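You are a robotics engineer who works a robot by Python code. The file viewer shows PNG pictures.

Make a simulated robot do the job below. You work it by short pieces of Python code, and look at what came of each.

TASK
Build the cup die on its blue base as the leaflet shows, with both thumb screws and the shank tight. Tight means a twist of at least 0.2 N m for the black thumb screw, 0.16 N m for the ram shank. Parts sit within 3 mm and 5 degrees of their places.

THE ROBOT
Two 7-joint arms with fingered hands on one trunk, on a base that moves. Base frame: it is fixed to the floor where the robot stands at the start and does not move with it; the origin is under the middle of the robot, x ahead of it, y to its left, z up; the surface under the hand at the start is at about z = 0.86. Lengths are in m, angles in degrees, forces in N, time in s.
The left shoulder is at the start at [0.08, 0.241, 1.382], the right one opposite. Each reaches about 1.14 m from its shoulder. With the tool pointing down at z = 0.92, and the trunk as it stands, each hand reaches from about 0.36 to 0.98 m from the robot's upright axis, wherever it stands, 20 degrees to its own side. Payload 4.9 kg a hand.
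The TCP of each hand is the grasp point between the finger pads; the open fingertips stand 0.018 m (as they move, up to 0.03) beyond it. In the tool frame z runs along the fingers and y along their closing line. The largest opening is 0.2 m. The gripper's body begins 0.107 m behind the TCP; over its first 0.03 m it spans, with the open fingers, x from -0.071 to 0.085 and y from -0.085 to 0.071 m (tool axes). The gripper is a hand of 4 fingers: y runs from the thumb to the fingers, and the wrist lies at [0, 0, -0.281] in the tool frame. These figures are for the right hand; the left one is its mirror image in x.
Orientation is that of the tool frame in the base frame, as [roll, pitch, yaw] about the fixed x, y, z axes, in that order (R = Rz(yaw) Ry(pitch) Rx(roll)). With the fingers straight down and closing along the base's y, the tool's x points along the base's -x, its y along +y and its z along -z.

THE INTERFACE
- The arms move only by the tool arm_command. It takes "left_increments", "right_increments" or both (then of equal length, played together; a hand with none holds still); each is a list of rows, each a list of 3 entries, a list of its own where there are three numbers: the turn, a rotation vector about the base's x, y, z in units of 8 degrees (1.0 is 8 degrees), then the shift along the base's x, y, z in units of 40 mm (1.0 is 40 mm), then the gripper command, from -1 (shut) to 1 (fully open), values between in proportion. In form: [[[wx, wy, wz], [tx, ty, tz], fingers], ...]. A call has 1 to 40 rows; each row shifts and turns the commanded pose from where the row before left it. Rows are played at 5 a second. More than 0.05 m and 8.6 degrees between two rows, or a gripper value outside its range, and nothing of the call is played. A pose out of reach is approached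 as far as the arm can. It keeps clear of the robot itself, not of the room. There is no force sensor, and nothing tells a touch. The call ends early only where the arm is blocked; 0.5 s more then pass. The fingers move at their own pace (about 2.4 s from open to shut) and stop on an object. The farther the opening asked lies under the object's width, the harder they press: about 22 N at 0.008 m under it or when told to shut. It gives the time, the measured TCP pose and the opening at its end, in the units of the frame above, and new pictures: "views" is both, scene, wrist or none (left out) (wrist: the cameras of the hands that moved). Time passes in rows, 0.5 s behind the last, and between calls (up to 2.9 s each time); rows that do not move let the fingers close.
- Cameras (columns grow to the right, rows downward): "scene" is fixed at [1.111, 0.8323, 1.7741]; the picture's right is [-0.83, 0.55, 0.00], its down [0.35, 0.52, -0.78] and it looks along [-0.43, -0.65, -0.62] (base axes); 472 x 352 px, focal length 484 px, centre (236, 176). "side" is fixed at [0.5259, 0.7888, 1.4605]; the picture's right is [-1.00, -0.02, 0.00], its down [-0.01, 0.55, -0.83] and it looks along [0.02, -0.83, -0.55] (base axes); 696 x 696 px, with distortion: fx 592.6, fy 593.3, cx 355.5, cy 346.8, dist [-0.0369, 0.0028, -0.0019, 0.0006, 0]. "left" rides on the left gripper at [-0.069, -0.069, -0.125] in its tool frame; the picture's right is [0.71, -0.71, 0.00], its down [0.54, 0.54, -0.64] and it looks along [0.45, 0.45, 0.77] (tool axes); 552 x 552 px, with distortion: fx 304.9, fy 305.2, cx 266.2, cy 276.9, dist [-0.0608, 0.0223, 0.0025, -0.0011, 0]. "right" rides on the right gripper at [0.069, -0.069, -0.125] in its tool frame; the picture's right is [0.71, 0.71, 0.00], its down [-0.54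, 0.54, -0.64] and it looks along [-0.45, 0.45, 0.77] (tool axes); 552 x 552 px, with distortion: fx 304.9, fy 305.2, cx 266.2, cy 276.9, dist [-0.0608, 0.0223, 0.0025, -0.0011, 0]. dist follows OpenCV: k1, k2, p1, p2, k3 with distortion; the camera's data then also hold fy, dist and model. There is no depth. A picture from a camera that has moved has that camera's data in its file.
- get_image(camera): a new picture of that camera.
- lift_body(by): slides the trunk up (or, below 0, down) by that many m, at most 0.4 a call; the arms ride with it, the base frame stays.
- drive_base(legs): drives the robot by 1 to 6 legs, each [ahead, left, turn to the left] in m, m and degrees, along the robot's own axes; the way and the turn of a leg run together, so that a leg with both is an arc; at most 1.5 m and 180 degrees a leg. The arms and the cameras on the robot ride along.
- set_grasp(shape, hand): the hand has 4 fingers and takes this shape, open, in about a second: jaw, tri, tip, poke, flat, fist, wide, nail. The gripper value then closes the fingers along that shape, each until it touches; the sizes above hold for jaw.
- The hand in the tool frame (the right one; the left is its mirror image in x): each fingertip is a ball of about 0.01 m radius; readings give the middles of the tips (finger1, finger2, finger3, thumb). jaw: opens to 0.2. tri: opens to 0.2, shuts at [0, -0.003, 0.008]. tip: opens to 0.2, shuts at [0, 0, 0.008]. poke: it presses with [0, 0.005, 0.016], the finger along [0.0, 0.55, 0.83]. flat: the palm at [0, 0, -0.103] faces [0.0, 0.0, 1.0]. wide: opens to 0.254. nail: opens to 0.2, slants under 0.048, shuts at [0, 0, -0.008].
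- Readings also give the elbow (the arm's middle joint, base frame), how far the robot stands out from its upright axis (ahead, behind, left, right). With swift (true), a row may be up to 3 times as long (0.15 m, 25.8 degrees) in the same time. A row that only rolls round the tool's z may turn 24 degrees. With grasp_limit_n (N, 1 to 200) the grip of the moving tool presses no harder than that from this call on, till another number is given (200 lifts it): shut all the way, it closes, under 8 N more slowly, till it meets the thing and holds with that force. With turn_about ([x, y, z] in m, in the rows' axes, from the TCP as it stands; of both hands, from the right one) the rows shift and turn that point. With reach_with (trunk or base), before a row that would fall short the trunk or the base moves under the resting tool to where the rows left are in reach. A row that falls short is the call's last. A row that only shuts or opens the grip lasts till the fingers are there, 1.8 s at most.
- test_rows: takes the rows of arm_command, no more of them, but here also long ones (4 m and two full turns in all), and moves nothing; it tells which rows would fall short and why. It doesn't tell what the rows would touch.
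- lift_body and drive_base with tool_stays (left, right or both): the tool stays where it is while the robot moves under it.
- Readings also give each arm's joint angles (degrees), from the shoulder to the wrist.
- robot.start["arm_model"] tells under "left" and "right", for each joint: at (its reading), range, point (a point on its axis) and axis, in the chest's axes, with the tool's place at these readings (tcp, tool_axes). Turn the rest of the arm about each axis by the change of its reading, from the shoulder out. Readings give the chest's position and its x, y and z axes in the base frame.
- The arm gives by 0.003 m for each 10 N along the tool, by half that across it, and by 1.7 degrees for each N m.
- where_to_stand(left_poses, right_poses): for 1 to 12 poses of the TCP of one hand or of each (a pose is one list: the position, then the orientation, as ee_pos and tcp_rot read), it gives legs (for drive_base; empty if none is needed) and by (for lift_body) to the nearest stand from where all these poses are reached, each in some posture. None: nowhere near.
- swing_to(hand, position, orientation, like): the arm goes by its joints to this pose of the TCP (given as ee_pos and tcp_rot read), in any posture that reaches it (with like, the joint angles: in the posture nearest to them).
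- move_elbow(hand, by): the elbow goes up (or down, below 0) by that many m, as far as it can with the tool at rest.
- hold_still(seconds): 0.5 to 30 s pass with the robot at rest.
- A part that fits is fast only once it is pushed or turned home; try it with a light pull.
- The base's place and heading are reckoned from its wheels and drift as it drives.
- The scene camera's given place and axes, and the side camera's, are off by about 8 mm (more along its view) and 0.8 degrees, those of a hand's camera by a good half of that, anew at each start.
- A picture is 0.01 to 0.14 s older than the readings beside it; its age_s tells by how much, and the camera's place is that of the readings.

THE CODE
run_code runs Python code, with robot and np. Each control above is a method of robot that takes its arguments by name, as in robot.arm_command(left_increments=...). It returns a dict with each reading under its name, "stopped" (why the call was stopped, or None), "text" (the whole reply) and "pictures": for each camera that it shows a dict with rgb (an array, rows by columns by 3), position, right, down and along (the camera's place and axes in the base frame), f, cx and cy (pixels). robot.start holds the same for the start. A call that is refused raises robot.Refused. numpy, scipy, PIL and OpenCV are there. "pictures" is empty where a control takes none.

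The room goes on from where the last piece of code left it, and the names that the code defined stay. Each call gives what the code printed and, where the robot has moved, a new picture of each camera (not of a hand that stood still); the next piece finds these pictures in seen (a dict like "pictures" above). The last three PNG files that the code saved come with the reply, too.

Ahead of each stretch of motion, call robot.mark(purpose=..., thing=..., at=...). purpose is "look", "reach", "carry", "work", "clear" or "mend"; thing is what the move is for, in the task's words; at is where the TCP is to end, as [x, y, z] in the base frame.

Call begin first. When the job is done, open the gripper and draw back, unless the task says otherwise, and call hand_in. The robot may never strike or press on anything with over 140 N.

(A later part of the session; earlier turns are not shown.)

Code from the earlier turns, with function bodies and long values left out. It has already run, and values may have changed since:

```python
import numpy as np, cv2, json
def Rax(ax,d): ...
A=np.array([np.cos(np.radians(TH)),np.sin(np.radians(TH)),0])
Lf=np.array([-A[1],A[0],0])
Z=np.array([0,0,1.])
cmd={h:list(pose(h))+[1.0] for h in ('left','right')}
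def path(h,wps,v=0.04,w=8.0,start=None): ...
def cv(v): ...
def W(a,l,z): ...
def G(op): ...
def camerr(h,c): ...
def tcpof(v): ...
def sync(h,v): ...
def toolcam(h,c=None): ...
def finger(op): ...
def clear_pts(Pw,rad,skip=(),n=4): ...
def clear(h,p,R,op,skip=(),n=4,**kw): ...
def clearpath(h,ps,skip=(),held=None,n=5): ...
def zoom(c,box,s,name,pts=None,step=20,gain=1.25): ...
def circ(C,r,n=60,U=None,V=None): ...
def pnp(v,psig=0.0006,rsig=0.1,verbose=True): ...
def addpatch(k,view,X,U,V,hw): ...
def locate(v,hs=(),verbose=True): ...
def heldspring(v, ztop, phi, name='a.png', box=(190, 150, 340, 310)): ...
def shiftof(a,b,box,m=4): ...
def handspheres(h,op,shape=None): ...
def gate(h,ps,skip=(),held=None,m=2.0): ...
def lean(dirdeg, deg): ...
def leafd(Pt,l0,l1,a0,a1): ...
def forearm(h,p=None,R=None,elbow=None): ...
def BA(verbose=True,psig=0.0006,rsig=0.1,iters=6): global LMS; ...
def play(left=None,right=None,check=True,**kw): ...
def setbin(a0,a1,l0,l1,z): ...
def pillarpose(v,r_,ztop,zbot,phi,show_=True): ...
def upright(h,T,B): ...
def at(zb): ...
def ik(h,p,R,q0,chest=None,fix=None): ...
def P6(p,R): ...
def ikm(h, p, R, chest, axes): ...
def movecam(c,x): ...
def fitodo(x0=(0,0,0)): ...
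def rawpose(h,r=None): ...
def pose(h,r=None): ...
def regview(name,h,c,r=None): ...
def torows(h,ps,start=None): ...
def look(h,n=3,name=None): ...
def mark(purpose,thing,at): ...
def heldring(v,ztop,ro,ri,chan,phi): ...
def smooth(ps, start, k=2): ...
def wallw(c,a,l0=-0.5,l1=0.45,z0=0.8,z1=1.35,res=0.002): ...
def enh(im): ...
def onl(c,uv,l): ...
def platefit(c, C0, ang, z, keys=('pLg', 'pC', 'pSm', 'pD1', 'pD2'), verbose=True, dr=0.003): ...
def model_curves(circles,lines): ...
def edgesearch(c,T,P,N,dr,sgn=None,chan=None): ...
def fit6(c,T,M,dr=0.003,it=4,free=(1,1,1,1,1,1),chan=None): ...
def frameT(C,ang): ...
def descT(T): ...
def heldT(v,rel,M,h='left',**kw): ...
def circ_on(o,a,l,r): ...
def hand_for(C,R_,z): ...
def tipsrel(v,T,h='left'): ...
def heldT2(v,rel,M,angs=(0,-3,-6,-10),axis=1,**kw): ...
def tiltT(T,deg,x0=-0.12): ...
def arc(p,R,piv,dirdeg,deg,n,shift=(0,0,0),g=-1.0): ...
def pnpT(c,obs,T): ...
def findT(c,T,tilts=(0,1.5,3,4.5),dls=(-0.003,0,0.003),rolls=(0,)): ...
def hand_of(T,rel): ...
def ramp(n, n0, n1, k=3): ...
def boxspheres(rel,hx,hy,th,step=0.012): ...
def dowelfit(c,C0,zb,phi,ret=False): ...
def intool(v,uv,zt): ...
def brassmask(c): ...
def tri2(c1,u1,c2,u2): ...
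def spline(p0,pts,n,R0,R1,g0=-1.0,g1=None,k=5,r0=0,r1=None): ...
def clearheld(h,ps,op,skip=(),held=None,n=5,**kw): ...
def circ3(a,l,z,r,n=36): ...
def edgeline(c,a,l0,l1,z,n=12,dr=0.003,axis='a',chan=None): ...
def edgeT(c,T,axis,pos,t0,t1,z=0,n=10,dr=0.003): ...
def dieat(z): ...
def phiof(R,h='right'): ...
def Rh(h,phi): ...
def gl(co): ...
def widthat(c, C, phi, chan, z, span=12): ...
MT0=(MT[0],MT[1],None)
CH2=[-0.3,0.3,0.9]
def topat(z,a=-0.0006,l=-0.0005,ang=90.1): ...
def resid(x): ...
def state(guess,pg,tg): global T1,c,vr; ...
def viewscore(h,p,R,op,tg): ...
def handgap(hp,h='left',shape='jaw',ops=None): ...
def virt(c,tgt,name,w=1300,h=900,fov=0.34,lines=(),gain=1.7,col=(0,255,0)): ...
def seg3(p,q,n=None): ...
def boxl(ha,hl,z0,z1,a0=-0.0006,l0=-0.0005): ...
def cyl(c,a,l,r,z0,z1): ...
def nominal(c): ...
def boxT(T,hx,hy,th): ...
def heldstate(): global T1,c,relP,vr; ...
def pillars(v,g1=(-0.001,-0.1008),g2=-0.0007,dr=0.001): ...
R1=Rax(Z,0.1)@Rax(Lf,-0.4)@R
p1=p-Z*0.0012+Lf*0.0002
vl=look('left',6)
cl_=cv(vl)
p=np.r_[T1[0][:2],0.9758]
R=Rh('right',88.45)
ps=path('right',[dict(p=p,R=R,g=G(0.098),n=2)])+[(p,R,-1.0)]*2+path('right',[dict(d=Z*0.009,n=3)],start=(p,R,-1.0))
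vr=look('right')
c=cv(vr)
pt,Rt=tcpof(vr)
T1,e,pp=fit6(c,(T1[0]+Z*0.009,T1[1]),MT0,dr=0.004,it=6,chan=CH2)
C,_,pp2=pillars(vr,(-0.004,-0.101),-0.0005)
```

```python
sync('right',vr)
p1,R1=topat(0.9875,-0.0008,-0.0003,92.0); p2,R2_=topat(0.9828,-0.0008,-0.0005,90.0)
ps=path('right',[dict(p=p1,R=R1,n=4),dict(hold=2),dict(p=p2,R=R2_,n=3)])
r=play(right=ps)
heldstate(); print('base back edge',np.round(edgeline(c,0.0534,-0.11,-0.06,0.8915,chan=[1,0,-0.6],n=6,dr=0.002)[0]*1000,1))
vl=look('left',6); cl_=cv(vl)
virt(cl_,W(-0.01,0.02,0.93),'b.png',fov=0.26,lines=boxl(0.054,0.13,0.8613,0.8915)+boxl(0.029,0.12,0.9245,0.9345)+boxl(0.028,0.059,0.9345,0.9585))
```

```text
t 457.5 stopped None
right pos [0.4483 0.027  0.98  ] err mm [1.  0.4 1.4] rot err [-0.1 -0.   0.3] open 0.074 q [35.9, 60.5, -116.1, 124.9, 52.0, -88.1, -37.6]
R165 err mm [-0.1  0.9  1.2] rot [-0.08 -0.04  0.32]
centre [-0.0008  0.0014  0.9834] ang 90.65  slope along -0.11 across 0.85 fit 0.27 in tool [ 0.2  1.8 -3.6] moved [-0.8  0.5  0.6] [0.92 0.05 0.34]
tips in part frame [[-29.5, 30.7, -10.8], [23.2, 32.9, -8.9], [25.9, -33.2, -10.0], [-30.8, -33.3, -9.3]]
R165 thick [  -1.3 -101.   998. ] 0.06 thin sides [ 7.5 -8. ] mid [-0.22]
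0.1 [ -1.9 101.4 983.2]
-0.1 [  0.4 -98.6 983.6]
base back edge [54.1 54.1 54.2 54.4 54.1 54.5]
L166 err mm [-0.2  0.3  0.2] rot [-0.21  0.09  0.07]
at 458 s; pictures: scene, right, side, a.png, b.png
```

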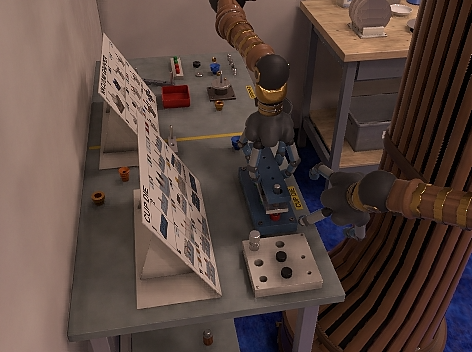

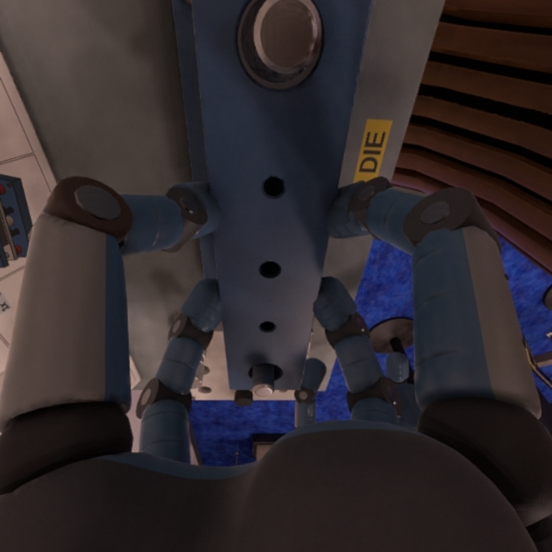

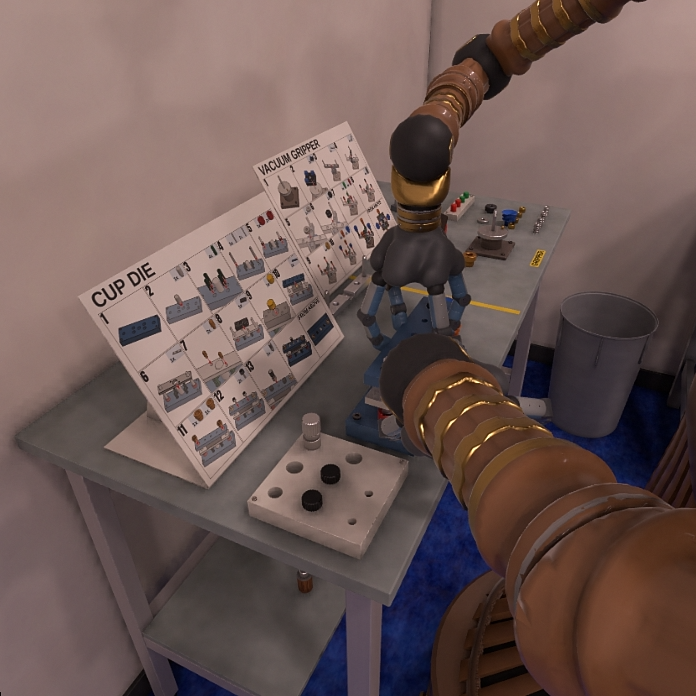

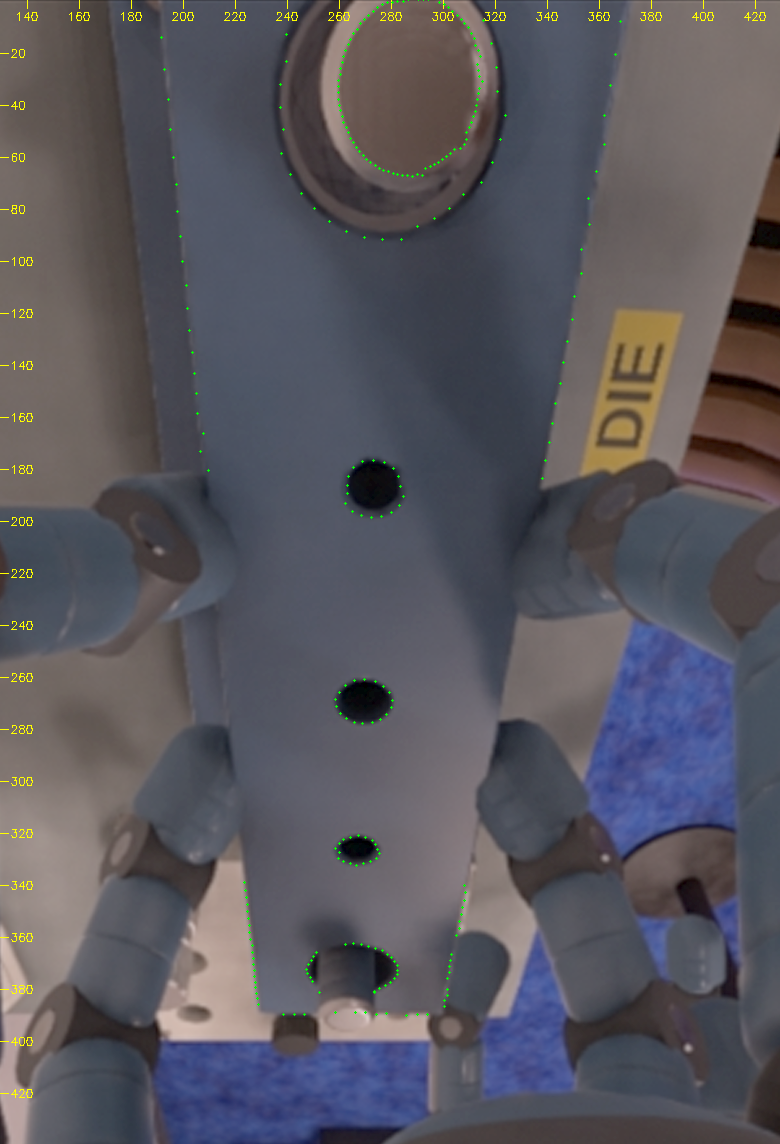

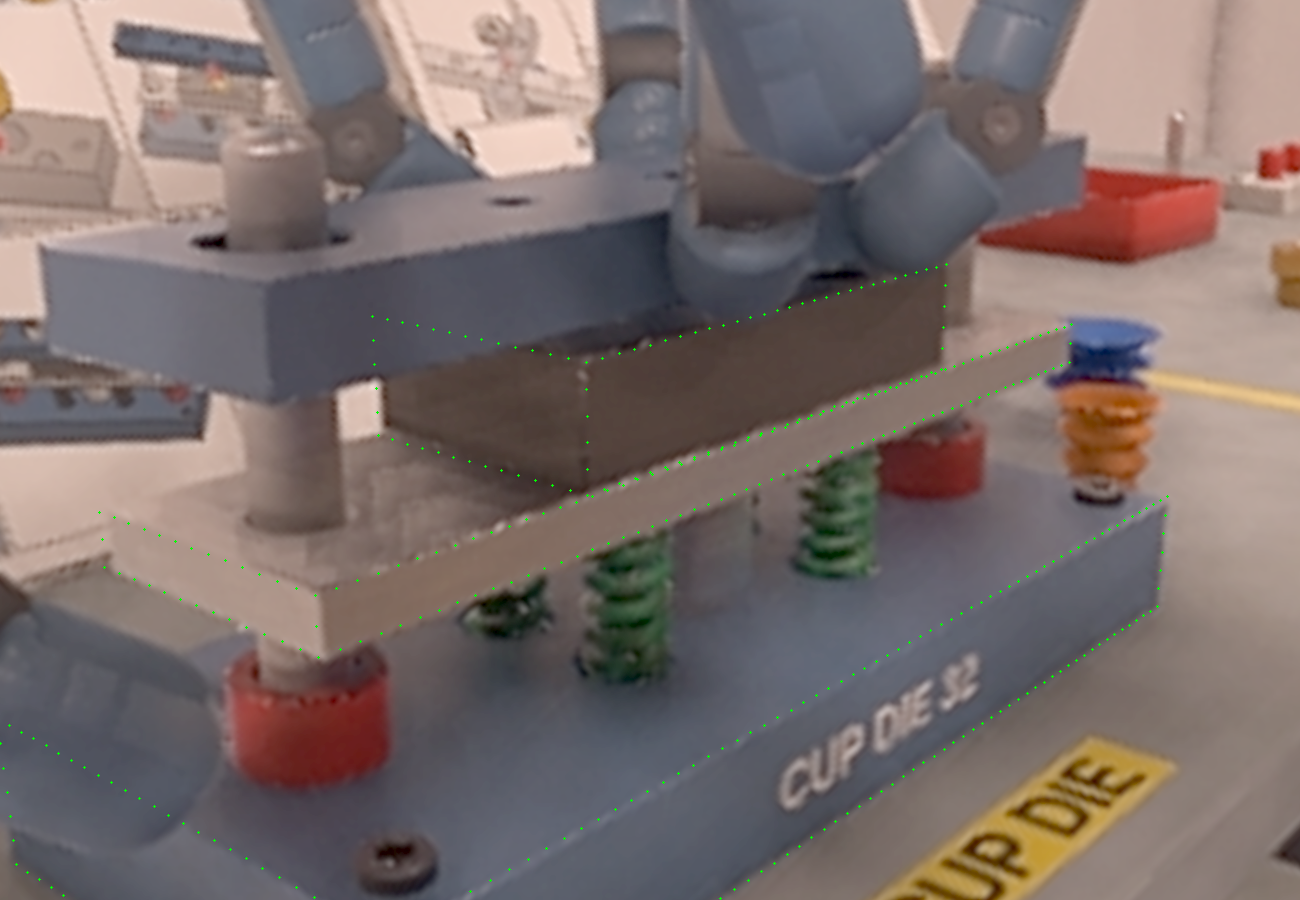

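```python
p,R,_=cmd['right']
R1=Rax(Z,-0.55)@Rax(Lf,-0.4)@R
r=play(right=path('right',[dict(p=p+A*0.0005-Lf*0.0016-Z*0.0012,R=R1,n=2),dict(d=-Z*0.0022,n=2)]))
heldstate(); print('base back edge',np.round(edgeline(c,0.0534,-0.11,-0.06,0.8915,chan=[1,0,-0.6],n=6,dr=0.002)[0]*1000,1))
vl=look('left',6); cl_=cv(vl)
virt(cl_,W(-0.01,0.02,0.93),'b.png',fov=0.26)
```

```text
t 459.4 stopped None
right pos [0.4468 0.0257 0.9761] err mm [-0.2  0.8  0.9] rot err [-0.4 -0.   0.4] open 0.0739 q [36.2, 60.4, -116.6, 124.8, 51.3, -88.0, -37.1]
R167 err mm [-0.7 -0.1  0.9] rot [-0.33 -0.02  0.37]
centre [-0.001  -0.002   0.9803] ang 90.01  slope along -0.29 across -0.73 fit 0.20 in tool [ 0.8  1.3 -4.2] moved [ 0.6 -0.4 -0.6] [-1.1  -0.05 -0.14]
tips in part frame [[-28.9, 30.7, -10.8], [23.8, 33.1, -8.9], [26.7, -33.0, -11.2], [-30.0, -33.3, -10.4]]
R167 thick [  -2.3 -101.   998. ] 0.05 thin sides [ 5.9 -9.4] mid [-1.78]
0.1 [ -1.   98.  979.8]
-0.1 [  -0.9 -102.   980.8]
base back edge [53.2 53.3 53.2 52.9 54.9 53.2]
L168 err mm [-0.2  0.3  0.1] rot [-0.21  0.09  0.07]
at 459 s; pictures: scene, right, side, a.png, b.png
```

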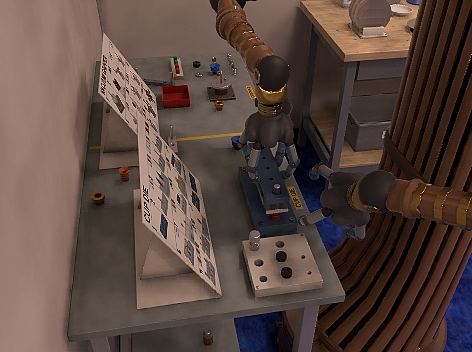

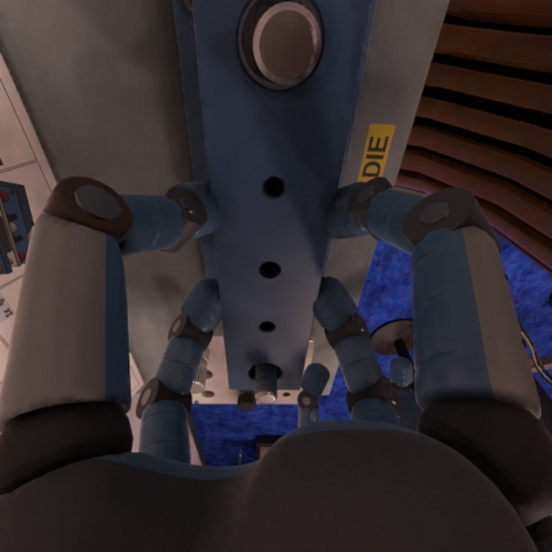

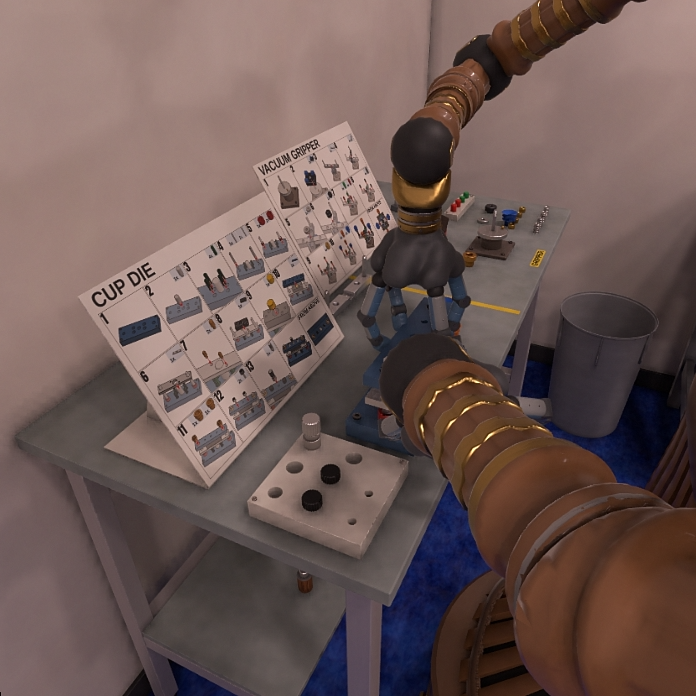

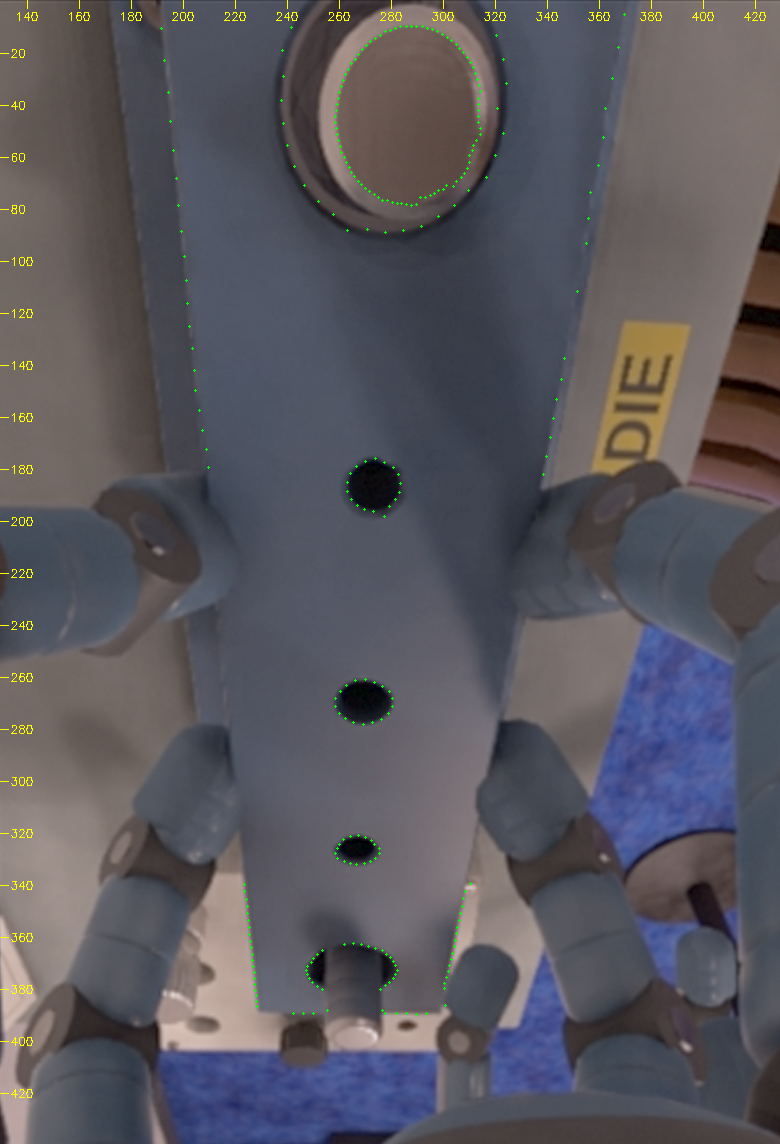

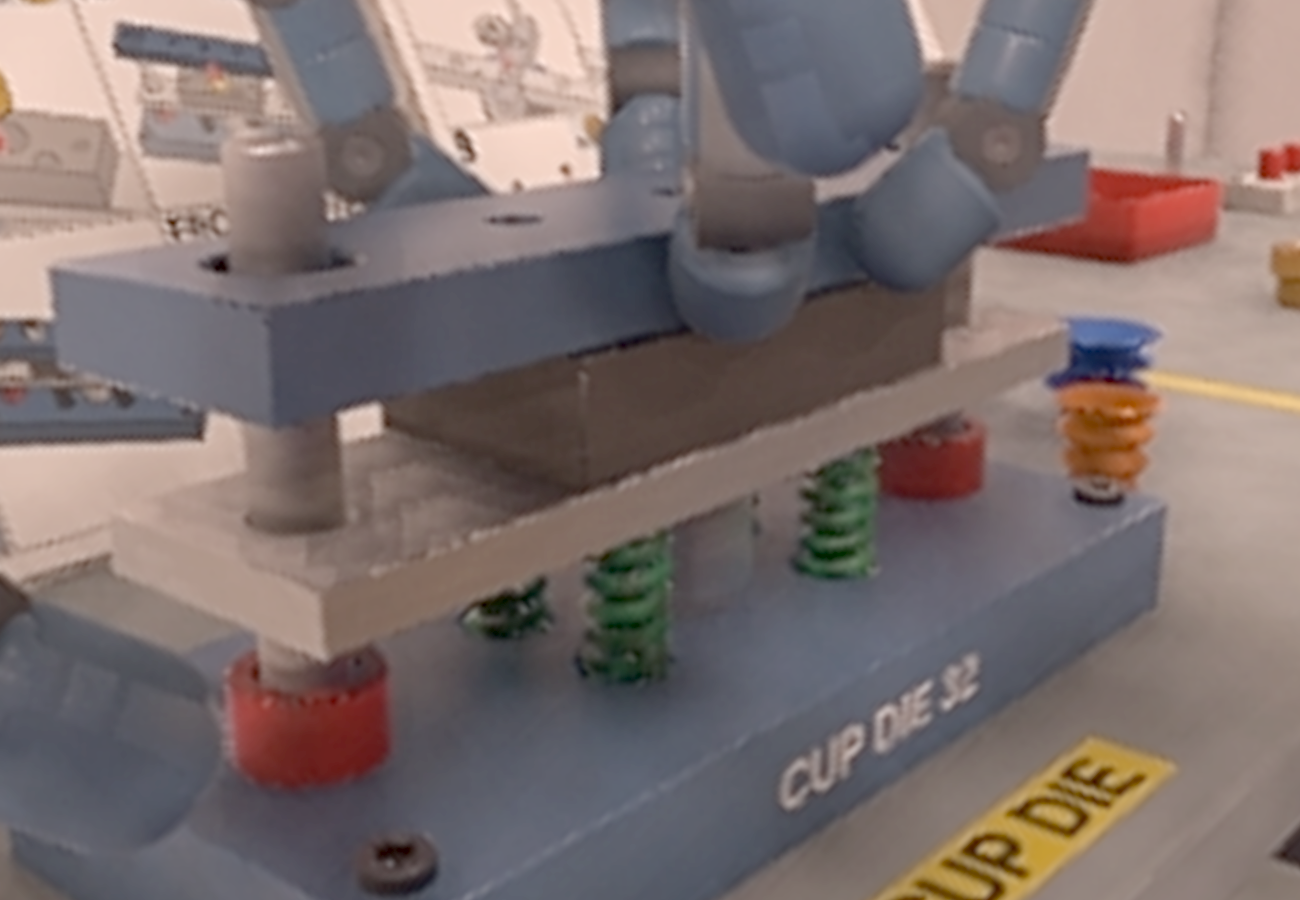

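```python
p,R,_=cmd['right']
p1=p+Lf*0.0008-Z*0.0004; p2=p1-Z*0.0016
r=play(right=[(p1,R,-1.0),(p2,R,-1.0)],quiet=True)
r=play(right=[(p2-Z*0.0005,R,-1.0)],grasp_limit_n=10,quiet=True)
r=play(right=[(p2-Z*0.001,R,-1.0)],grasp_limit_n=4)
state((-0.001,-0.001,90.1),(-0.002,-0.101),-0.001); print('base back edge',np.round(edgeline(c,0.0534,-0.11,-0.06,0.8915,chan=[1,0,-0.6],n=6,dr=0.002)[0]*1000,1))
vl=look('left',6); cl_=cv(vl)
virt(cl_,W(-0.01,0.02,0.93),'b.png',fov=0.26)
```

```text
t 461.7 stopped None
right pos [0.4466 0.0259 0.9751] err mm [-0.8  0.3  2.9] rot err [-0.1  0.2 -0.1] open 0.0749 q [36.3, 60.2, -116.5, 124.6, 51.4, -87.9, -37.0]
R169 err mm [-1.   0.1  3. ] rot [-0.02  0.16 -0.09]
centre [-0.0008 -0.0007  0.9786] ang 89.77  slope along -0.45 across 0.76 0.23
tips in part frame [[-29.1, 32.5, -11.1], [26.1, 33.4, -10.3], [28.8, -34.2, -9.8], [-31.8, -34.3, -11.1]]
R169 thick [  -2.6 -101.2  998. ] 0.03 thin sides [ 7.2 -9.6] mid [-1.21]
0.1 [ -0.4  99.3 977.8]
-0.1 [  -1.2 -100.7  979.4]
base back edge [52.7 54.9 52.6 52.5 52.7 52.8]
L170 err mm [-0.3  0.4  0.1] rot [-0.21  0.09  0.07]
at 462 s; pictures: scene, side, a.png, b.png
```

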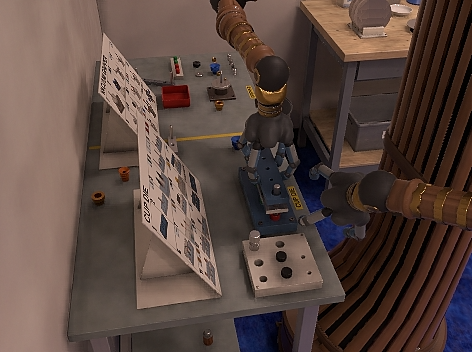

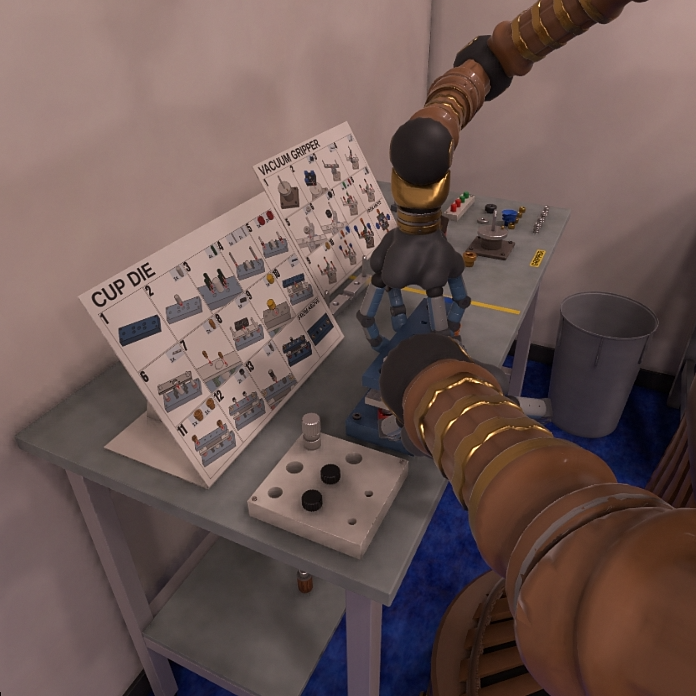

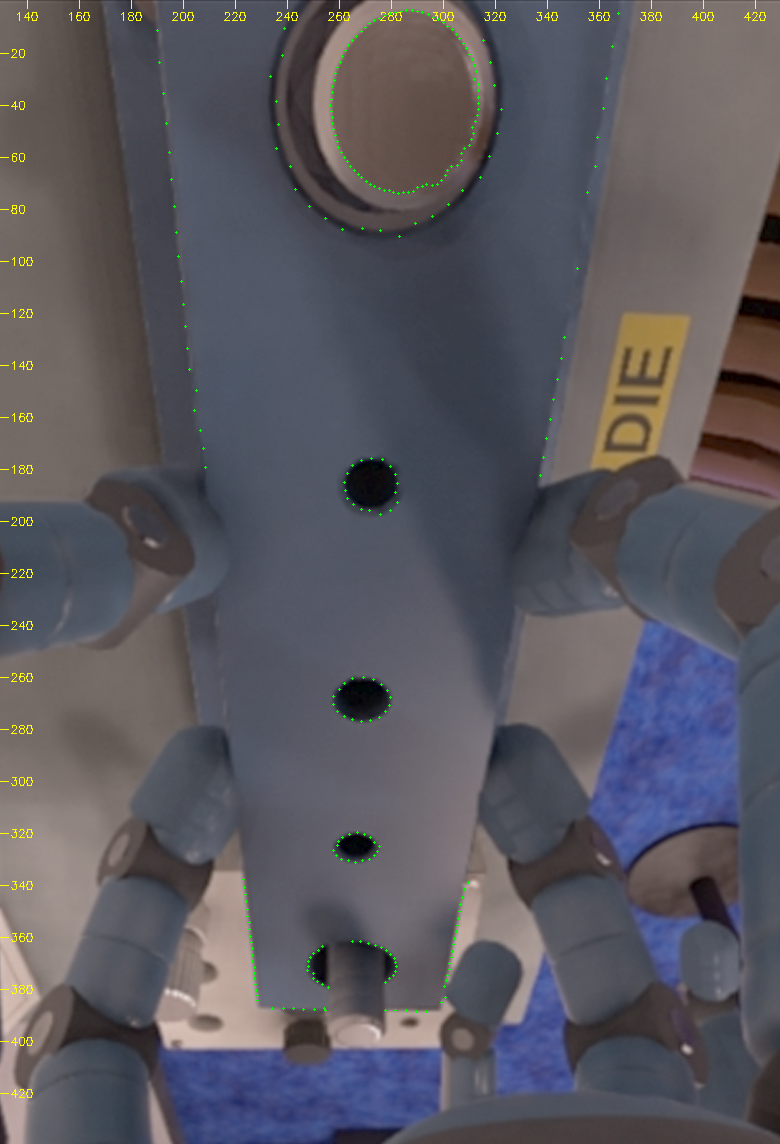

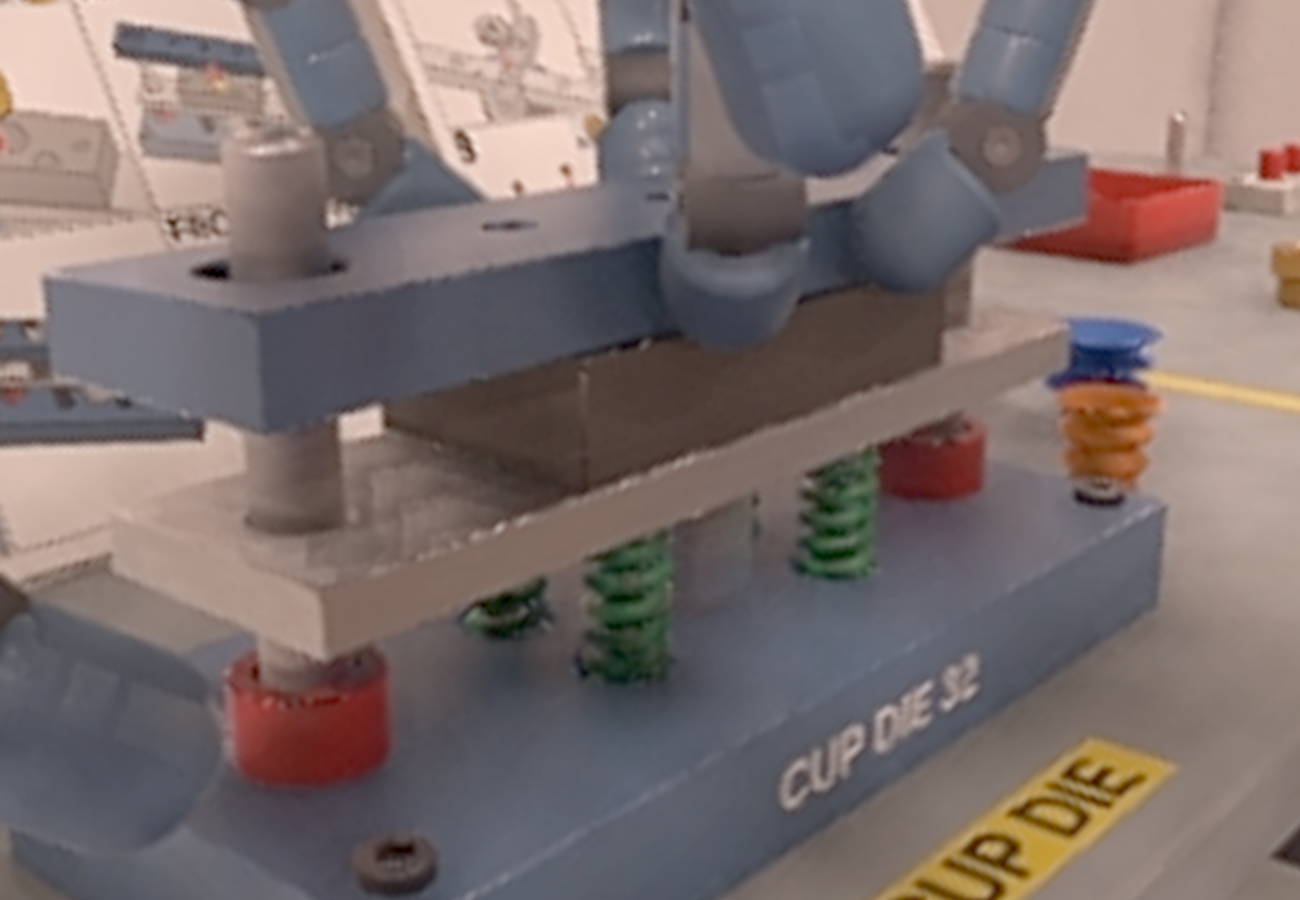

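```python
p,R,_=cmd['right']
mark('clear','top plate',p+Z*0.002)
r=play(right=[(p+Z*0.001,R,G(0.102)),(p+Z*0.002,R,G(0.102)),(p+Z*0.002,R,G(0.102))])
state((-0.001,-0.001,89.8),(-0.002,-0.101),-0.001); print('base back edge',np.round(edgeline(c,0.0534,-0.11,-0.06,0.8915,chan=[1,0,-0.6],n=6,dr=0.002)[0]*1000,1))
vl=look('left',6); cl_=cv(vl)
virt(cl_,W(-0.01,0.02,0.93),'b.png',fov=0.26)
```

```text
t 462.8 stopped None
right pos [0.4453 0.0266 0.974 ] err mm [-2.1  1.  -0.2] rot err [-0.2 -0.1  0.2] open 0.1029 q [36.2, 60.3, -116.7, 124.6, 51.2, -87.9, -37.0]
R171 err mm [-2.4 -0.2  0.3] rot [-0.16 -0.05  0.2 ]
centre [-0.0026 -0.0022  0.9788] ang 88.03  slope along -0.35 across -1.36 0.18
tips in part frame [[-45.1, 40.5, -11.5], [37.2, 44.5, -10.9], [44.8, -42.0, -13.0], [-39.8, -46.4, -13.9]]
R171 thick [  -5.3 -101.8  998. ] 0.05 thin sides [  5.7 -10.5] mid [-2.38]
0.1 [  0.9  97.8 978.2]
-0.1 [  -6.  -102.1  979.4]
base back edge [52.1 51.9 51.9 52.1 52.2 52.1]
L172 err mm [-0.3 -0.1  0.1] rot [-0.23  0.09  0.12]
at 463 s; pictures: scene, right, side, a.png, b.png
```

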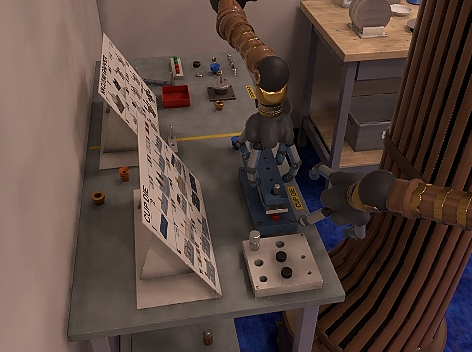

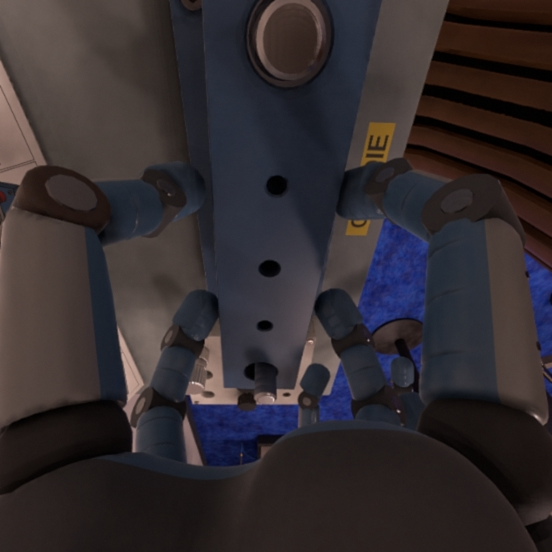

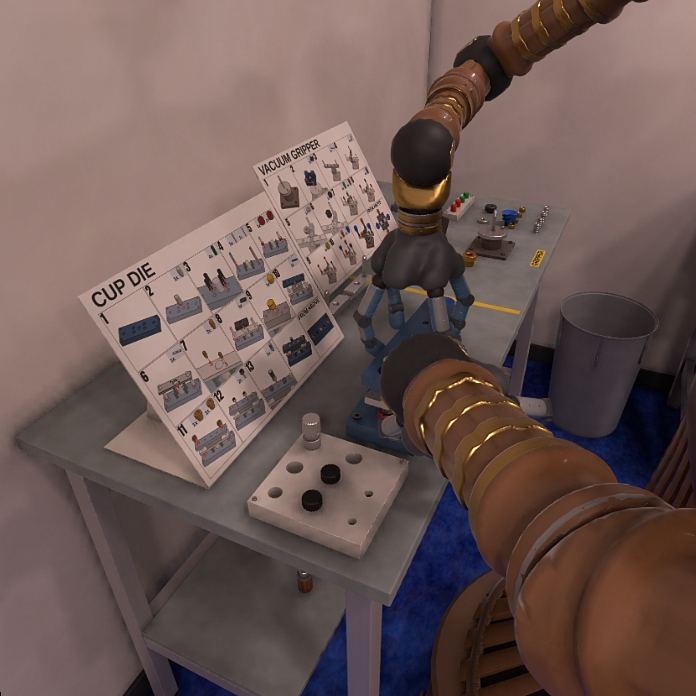

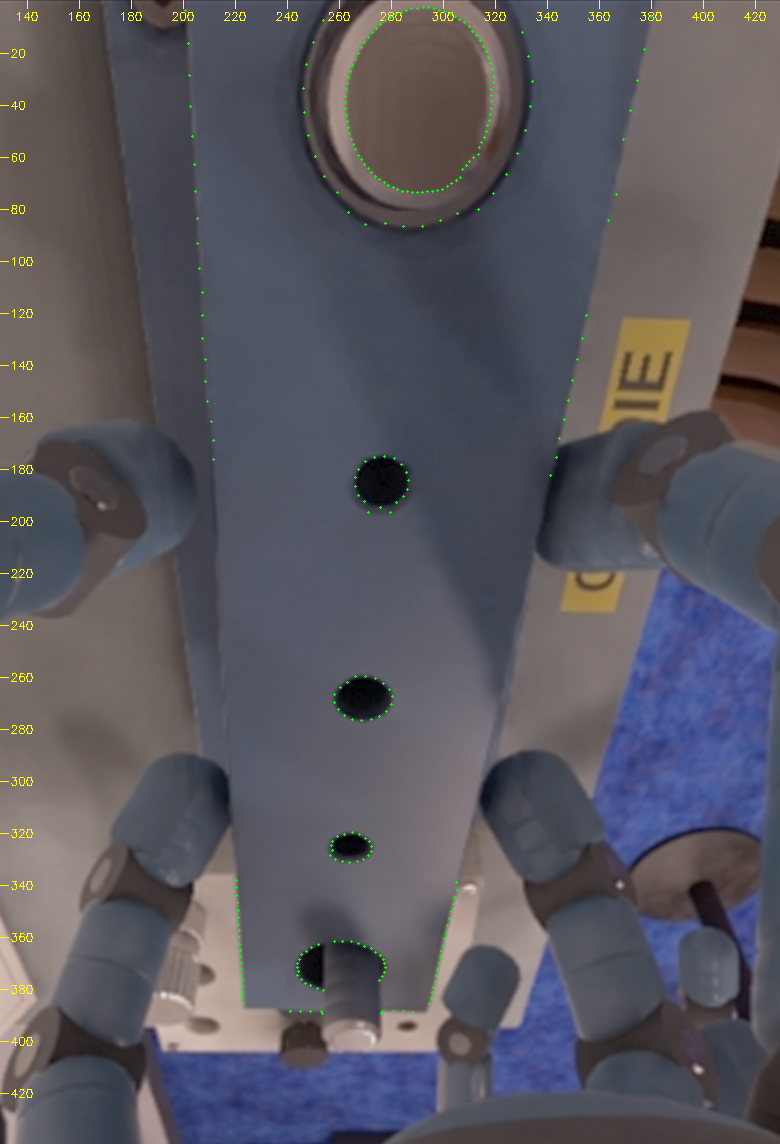

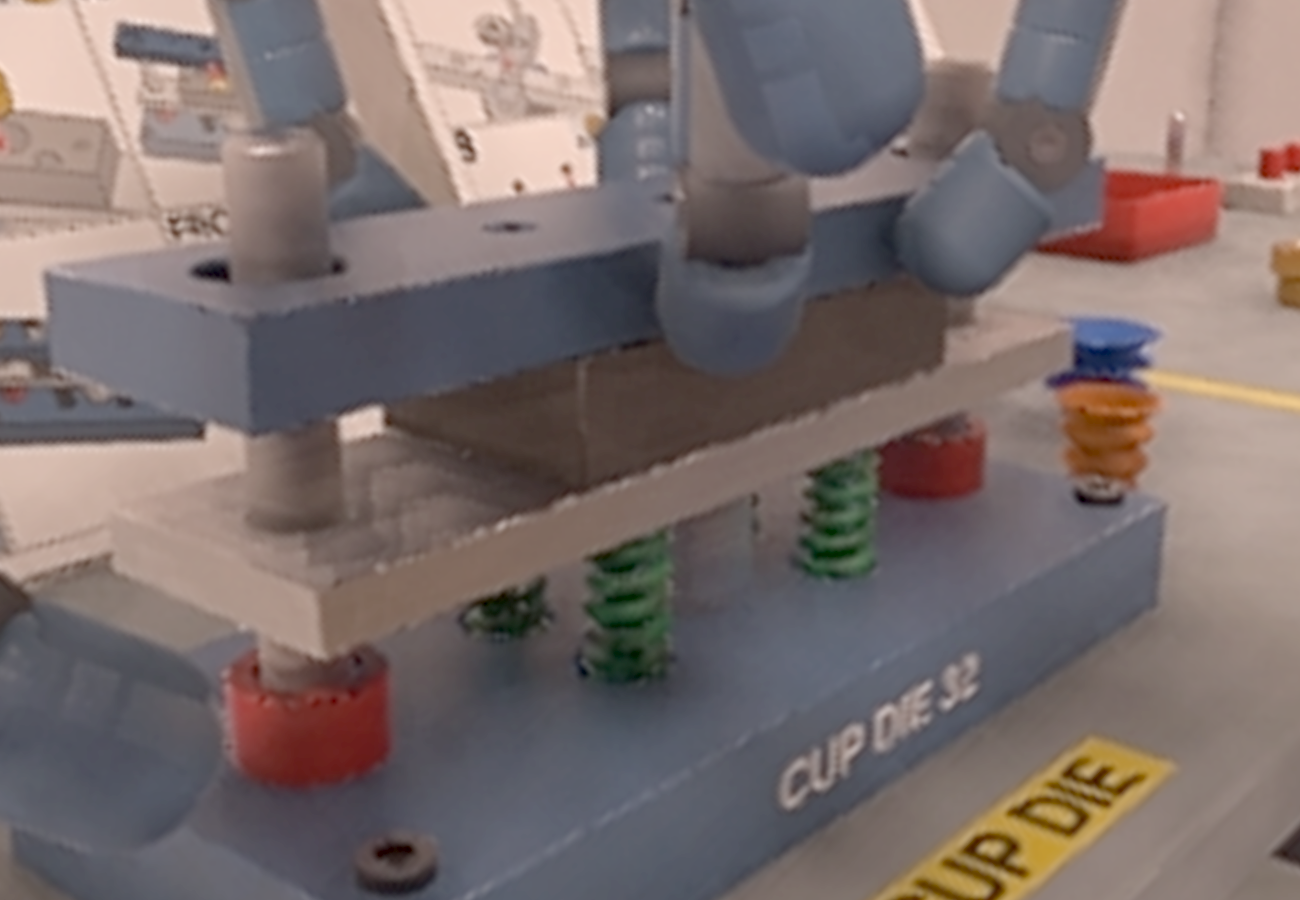

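```python
sync('right',vr)
p1=W(-0.0019,-0.0002,0.9755); R1=Rh('right',92.5); gC=G(0.086)
mark('mend','top plate',p1)
ps=path('right',[dict(p=p1,R=R1,g=gC,n=4)])+[(p1,R1,gC)]*4
r=play(right=ps,grasp_limit_n=200)
def full(guess):
    global vl,cl_
    state(guess,(-0.002,-0.101),-0.001); be=np.median(edgeline(c,0.0534,-0.11,-0.06,0.8915,chan=[1,0,-0.6],n=9,dr=0.0025)[0]); print('nominal line a',round((be-0.0543)*1000,2))
    vl=look('left',6); cl_=cv(vl)
    virt(cl_,W(-0.01,0.02,0.93),'b.png',fov=0.26)
full((-0.002,-0.001,89.5))
```

```text
t 465.1 stopped None
right pos [0.4465 0.0276 0.9749] err mm [ 1.4 -0.4 -0.6] rot err [ 0.1 -0.2 -0.4] open 0.0875 q [36.1, 60.4, -116.9, 125.0, 50.7, -87.7, -37.3]
R173 err mm [ 1.5  0.1 -0.6] rot [ 0.1  -0.14 -0.34]
centre [-0.001  -0.0021  0.9781] ang 88.62  slope along -0.35 across -1.54 0.19
tips in part frame [[-39.2, 35.9, -11.0], [36.5, 39.9, -9.5], [42.3, -36.4, -12.2], [-32.4, -39.9, -12.9]]
R173 thick [  -2.  -101.3  998. ] 0.02 thin sides [ 6.8 -9.1] mid [-1.12]
0.1 [  1.5  97.8 977.5]
-0.1 [  -3.4 -102.1  978.8]
nominal line a -0.9
L174 err mm [-0.1  0.   0. ] rot [-0.23  0.1   0.12]
at 465 s; pictures: scene, right, side, a.png, b.png
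```

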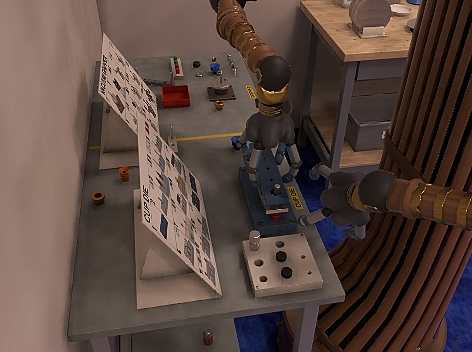

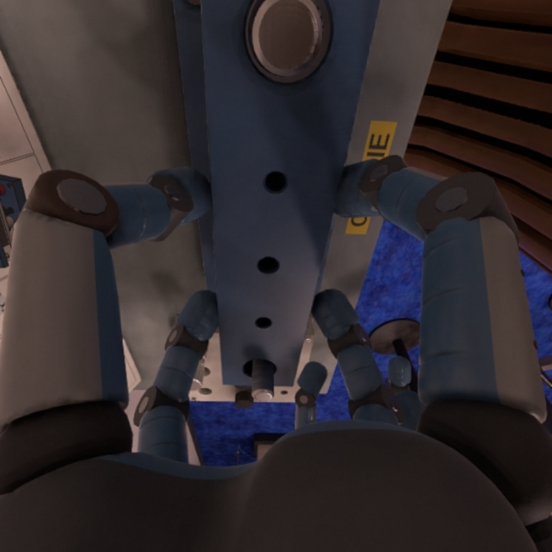

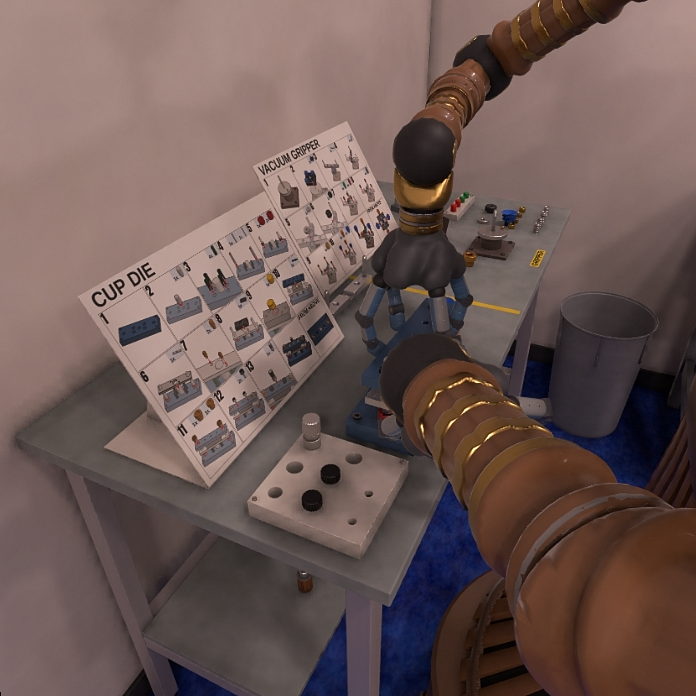

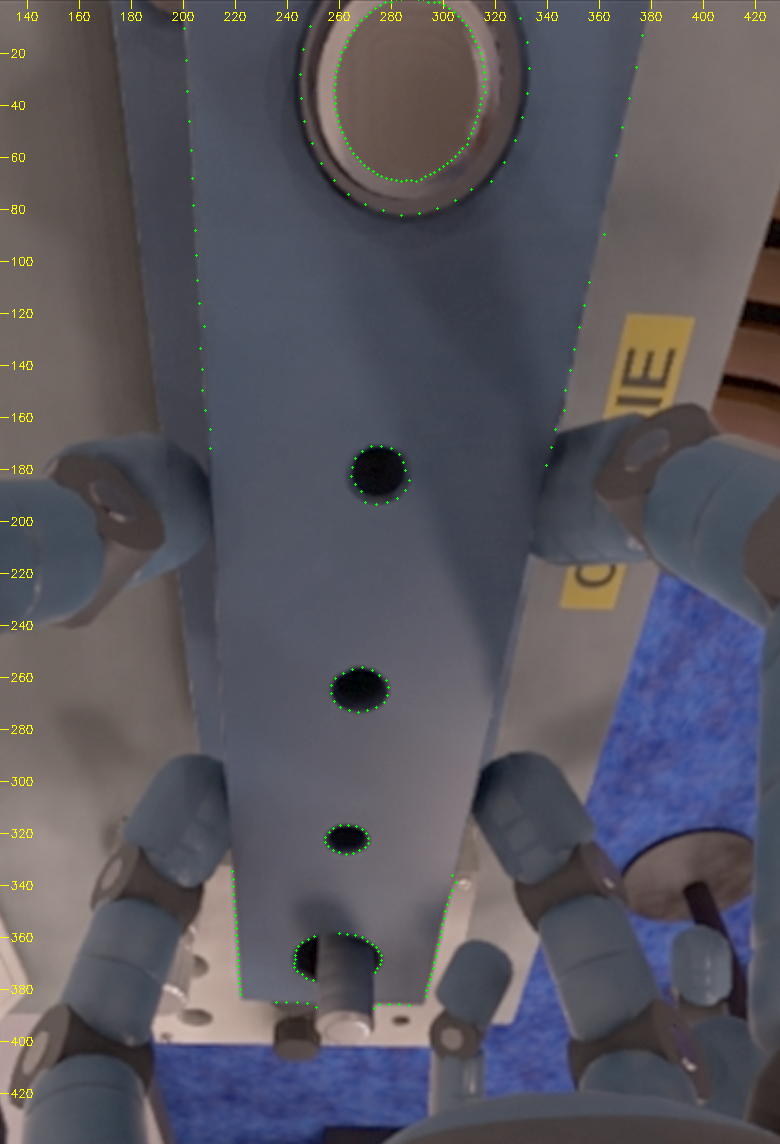

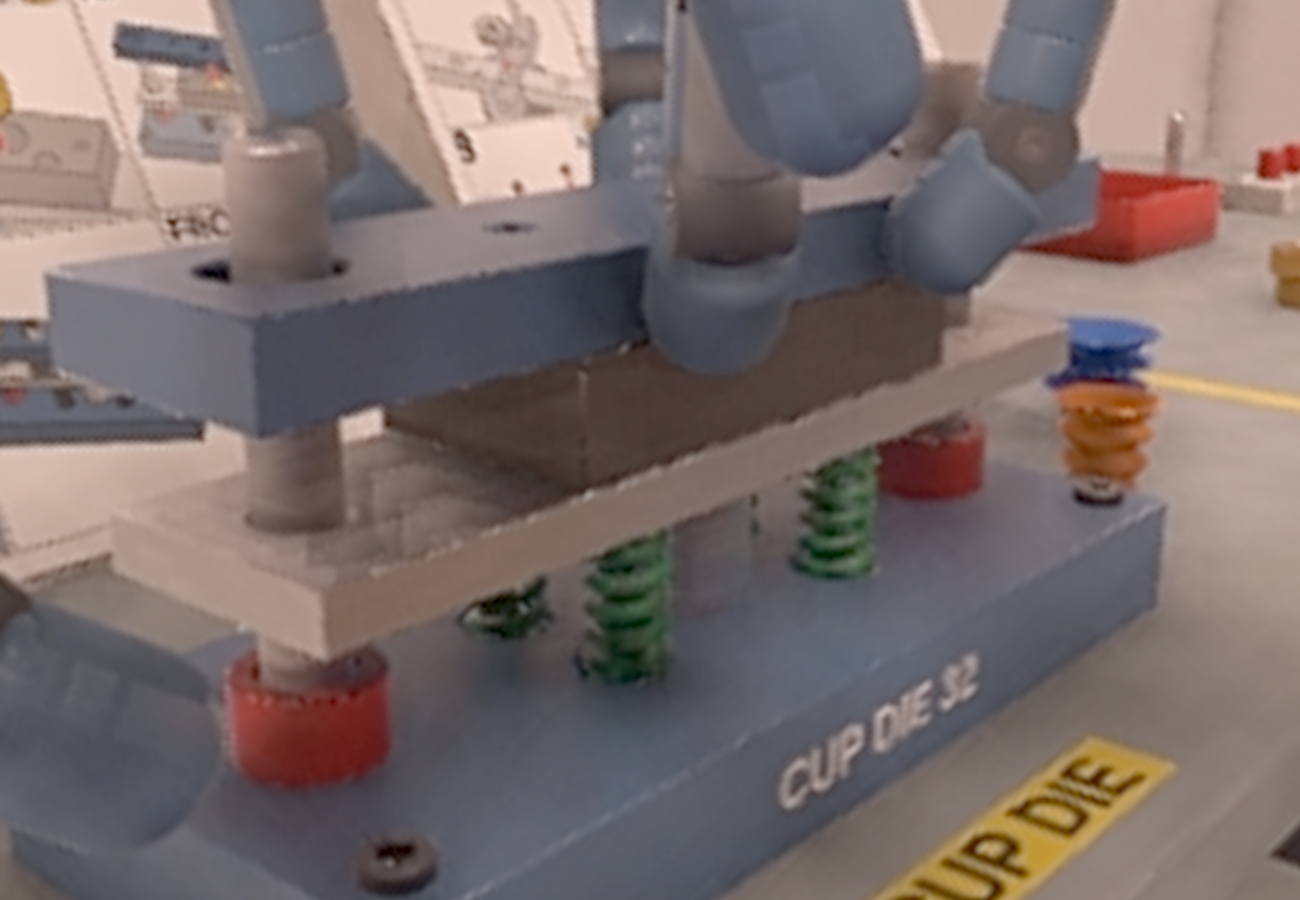

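```python
p,R,_=cmd['right']
p1=p+Lf*0.002; R1=Rax(Z,1.7)@R
r=play(right=path('right',[dict(p=p1,R=R1,n=3)])+[(p1,R1,gC)]*3)
full((-0.001,-0.001,89.8))
```

```text
t 467.1 stopped None
right pos [0.4484 0.0296 0.9762] err mm [ 2.5 -0.3  0.7] rot err [ 0.1  0.  -0.5] open 0.0871 q [35.7, 60.7, -116.8, 124.8, 51.2, -87.4, -38.7]
R175 err mm [ 1.9 -0.1 -0. ] rot [ 0.15  0.08 -0.48]
centre [-0.0007 -0.0017  0.9784] ang 88.82  slope along -0.35 across -1.35 0.17
tips in part frame [[-36.9, 33.4, -10.4], [37.0, 40.7, -9.2], [44.6, -35.5, -11.9], [-30.1, -40.8, -12.6]]
R175 thick [  -1.6 -100.6  998. ] 0.03 thin sides [ 8.2 -9.1] mid [-0.46]
0.1 [  1.4  98.3 977.8]
-0.1 [  -2.7 -101.7  979.1]
nominal line a -0.73
L176 err mm [-0.2 -0.   0.1] rot [-0.23  0.1   0.12]
at 467 s; pictures: scene, side, a.png, b.png
```

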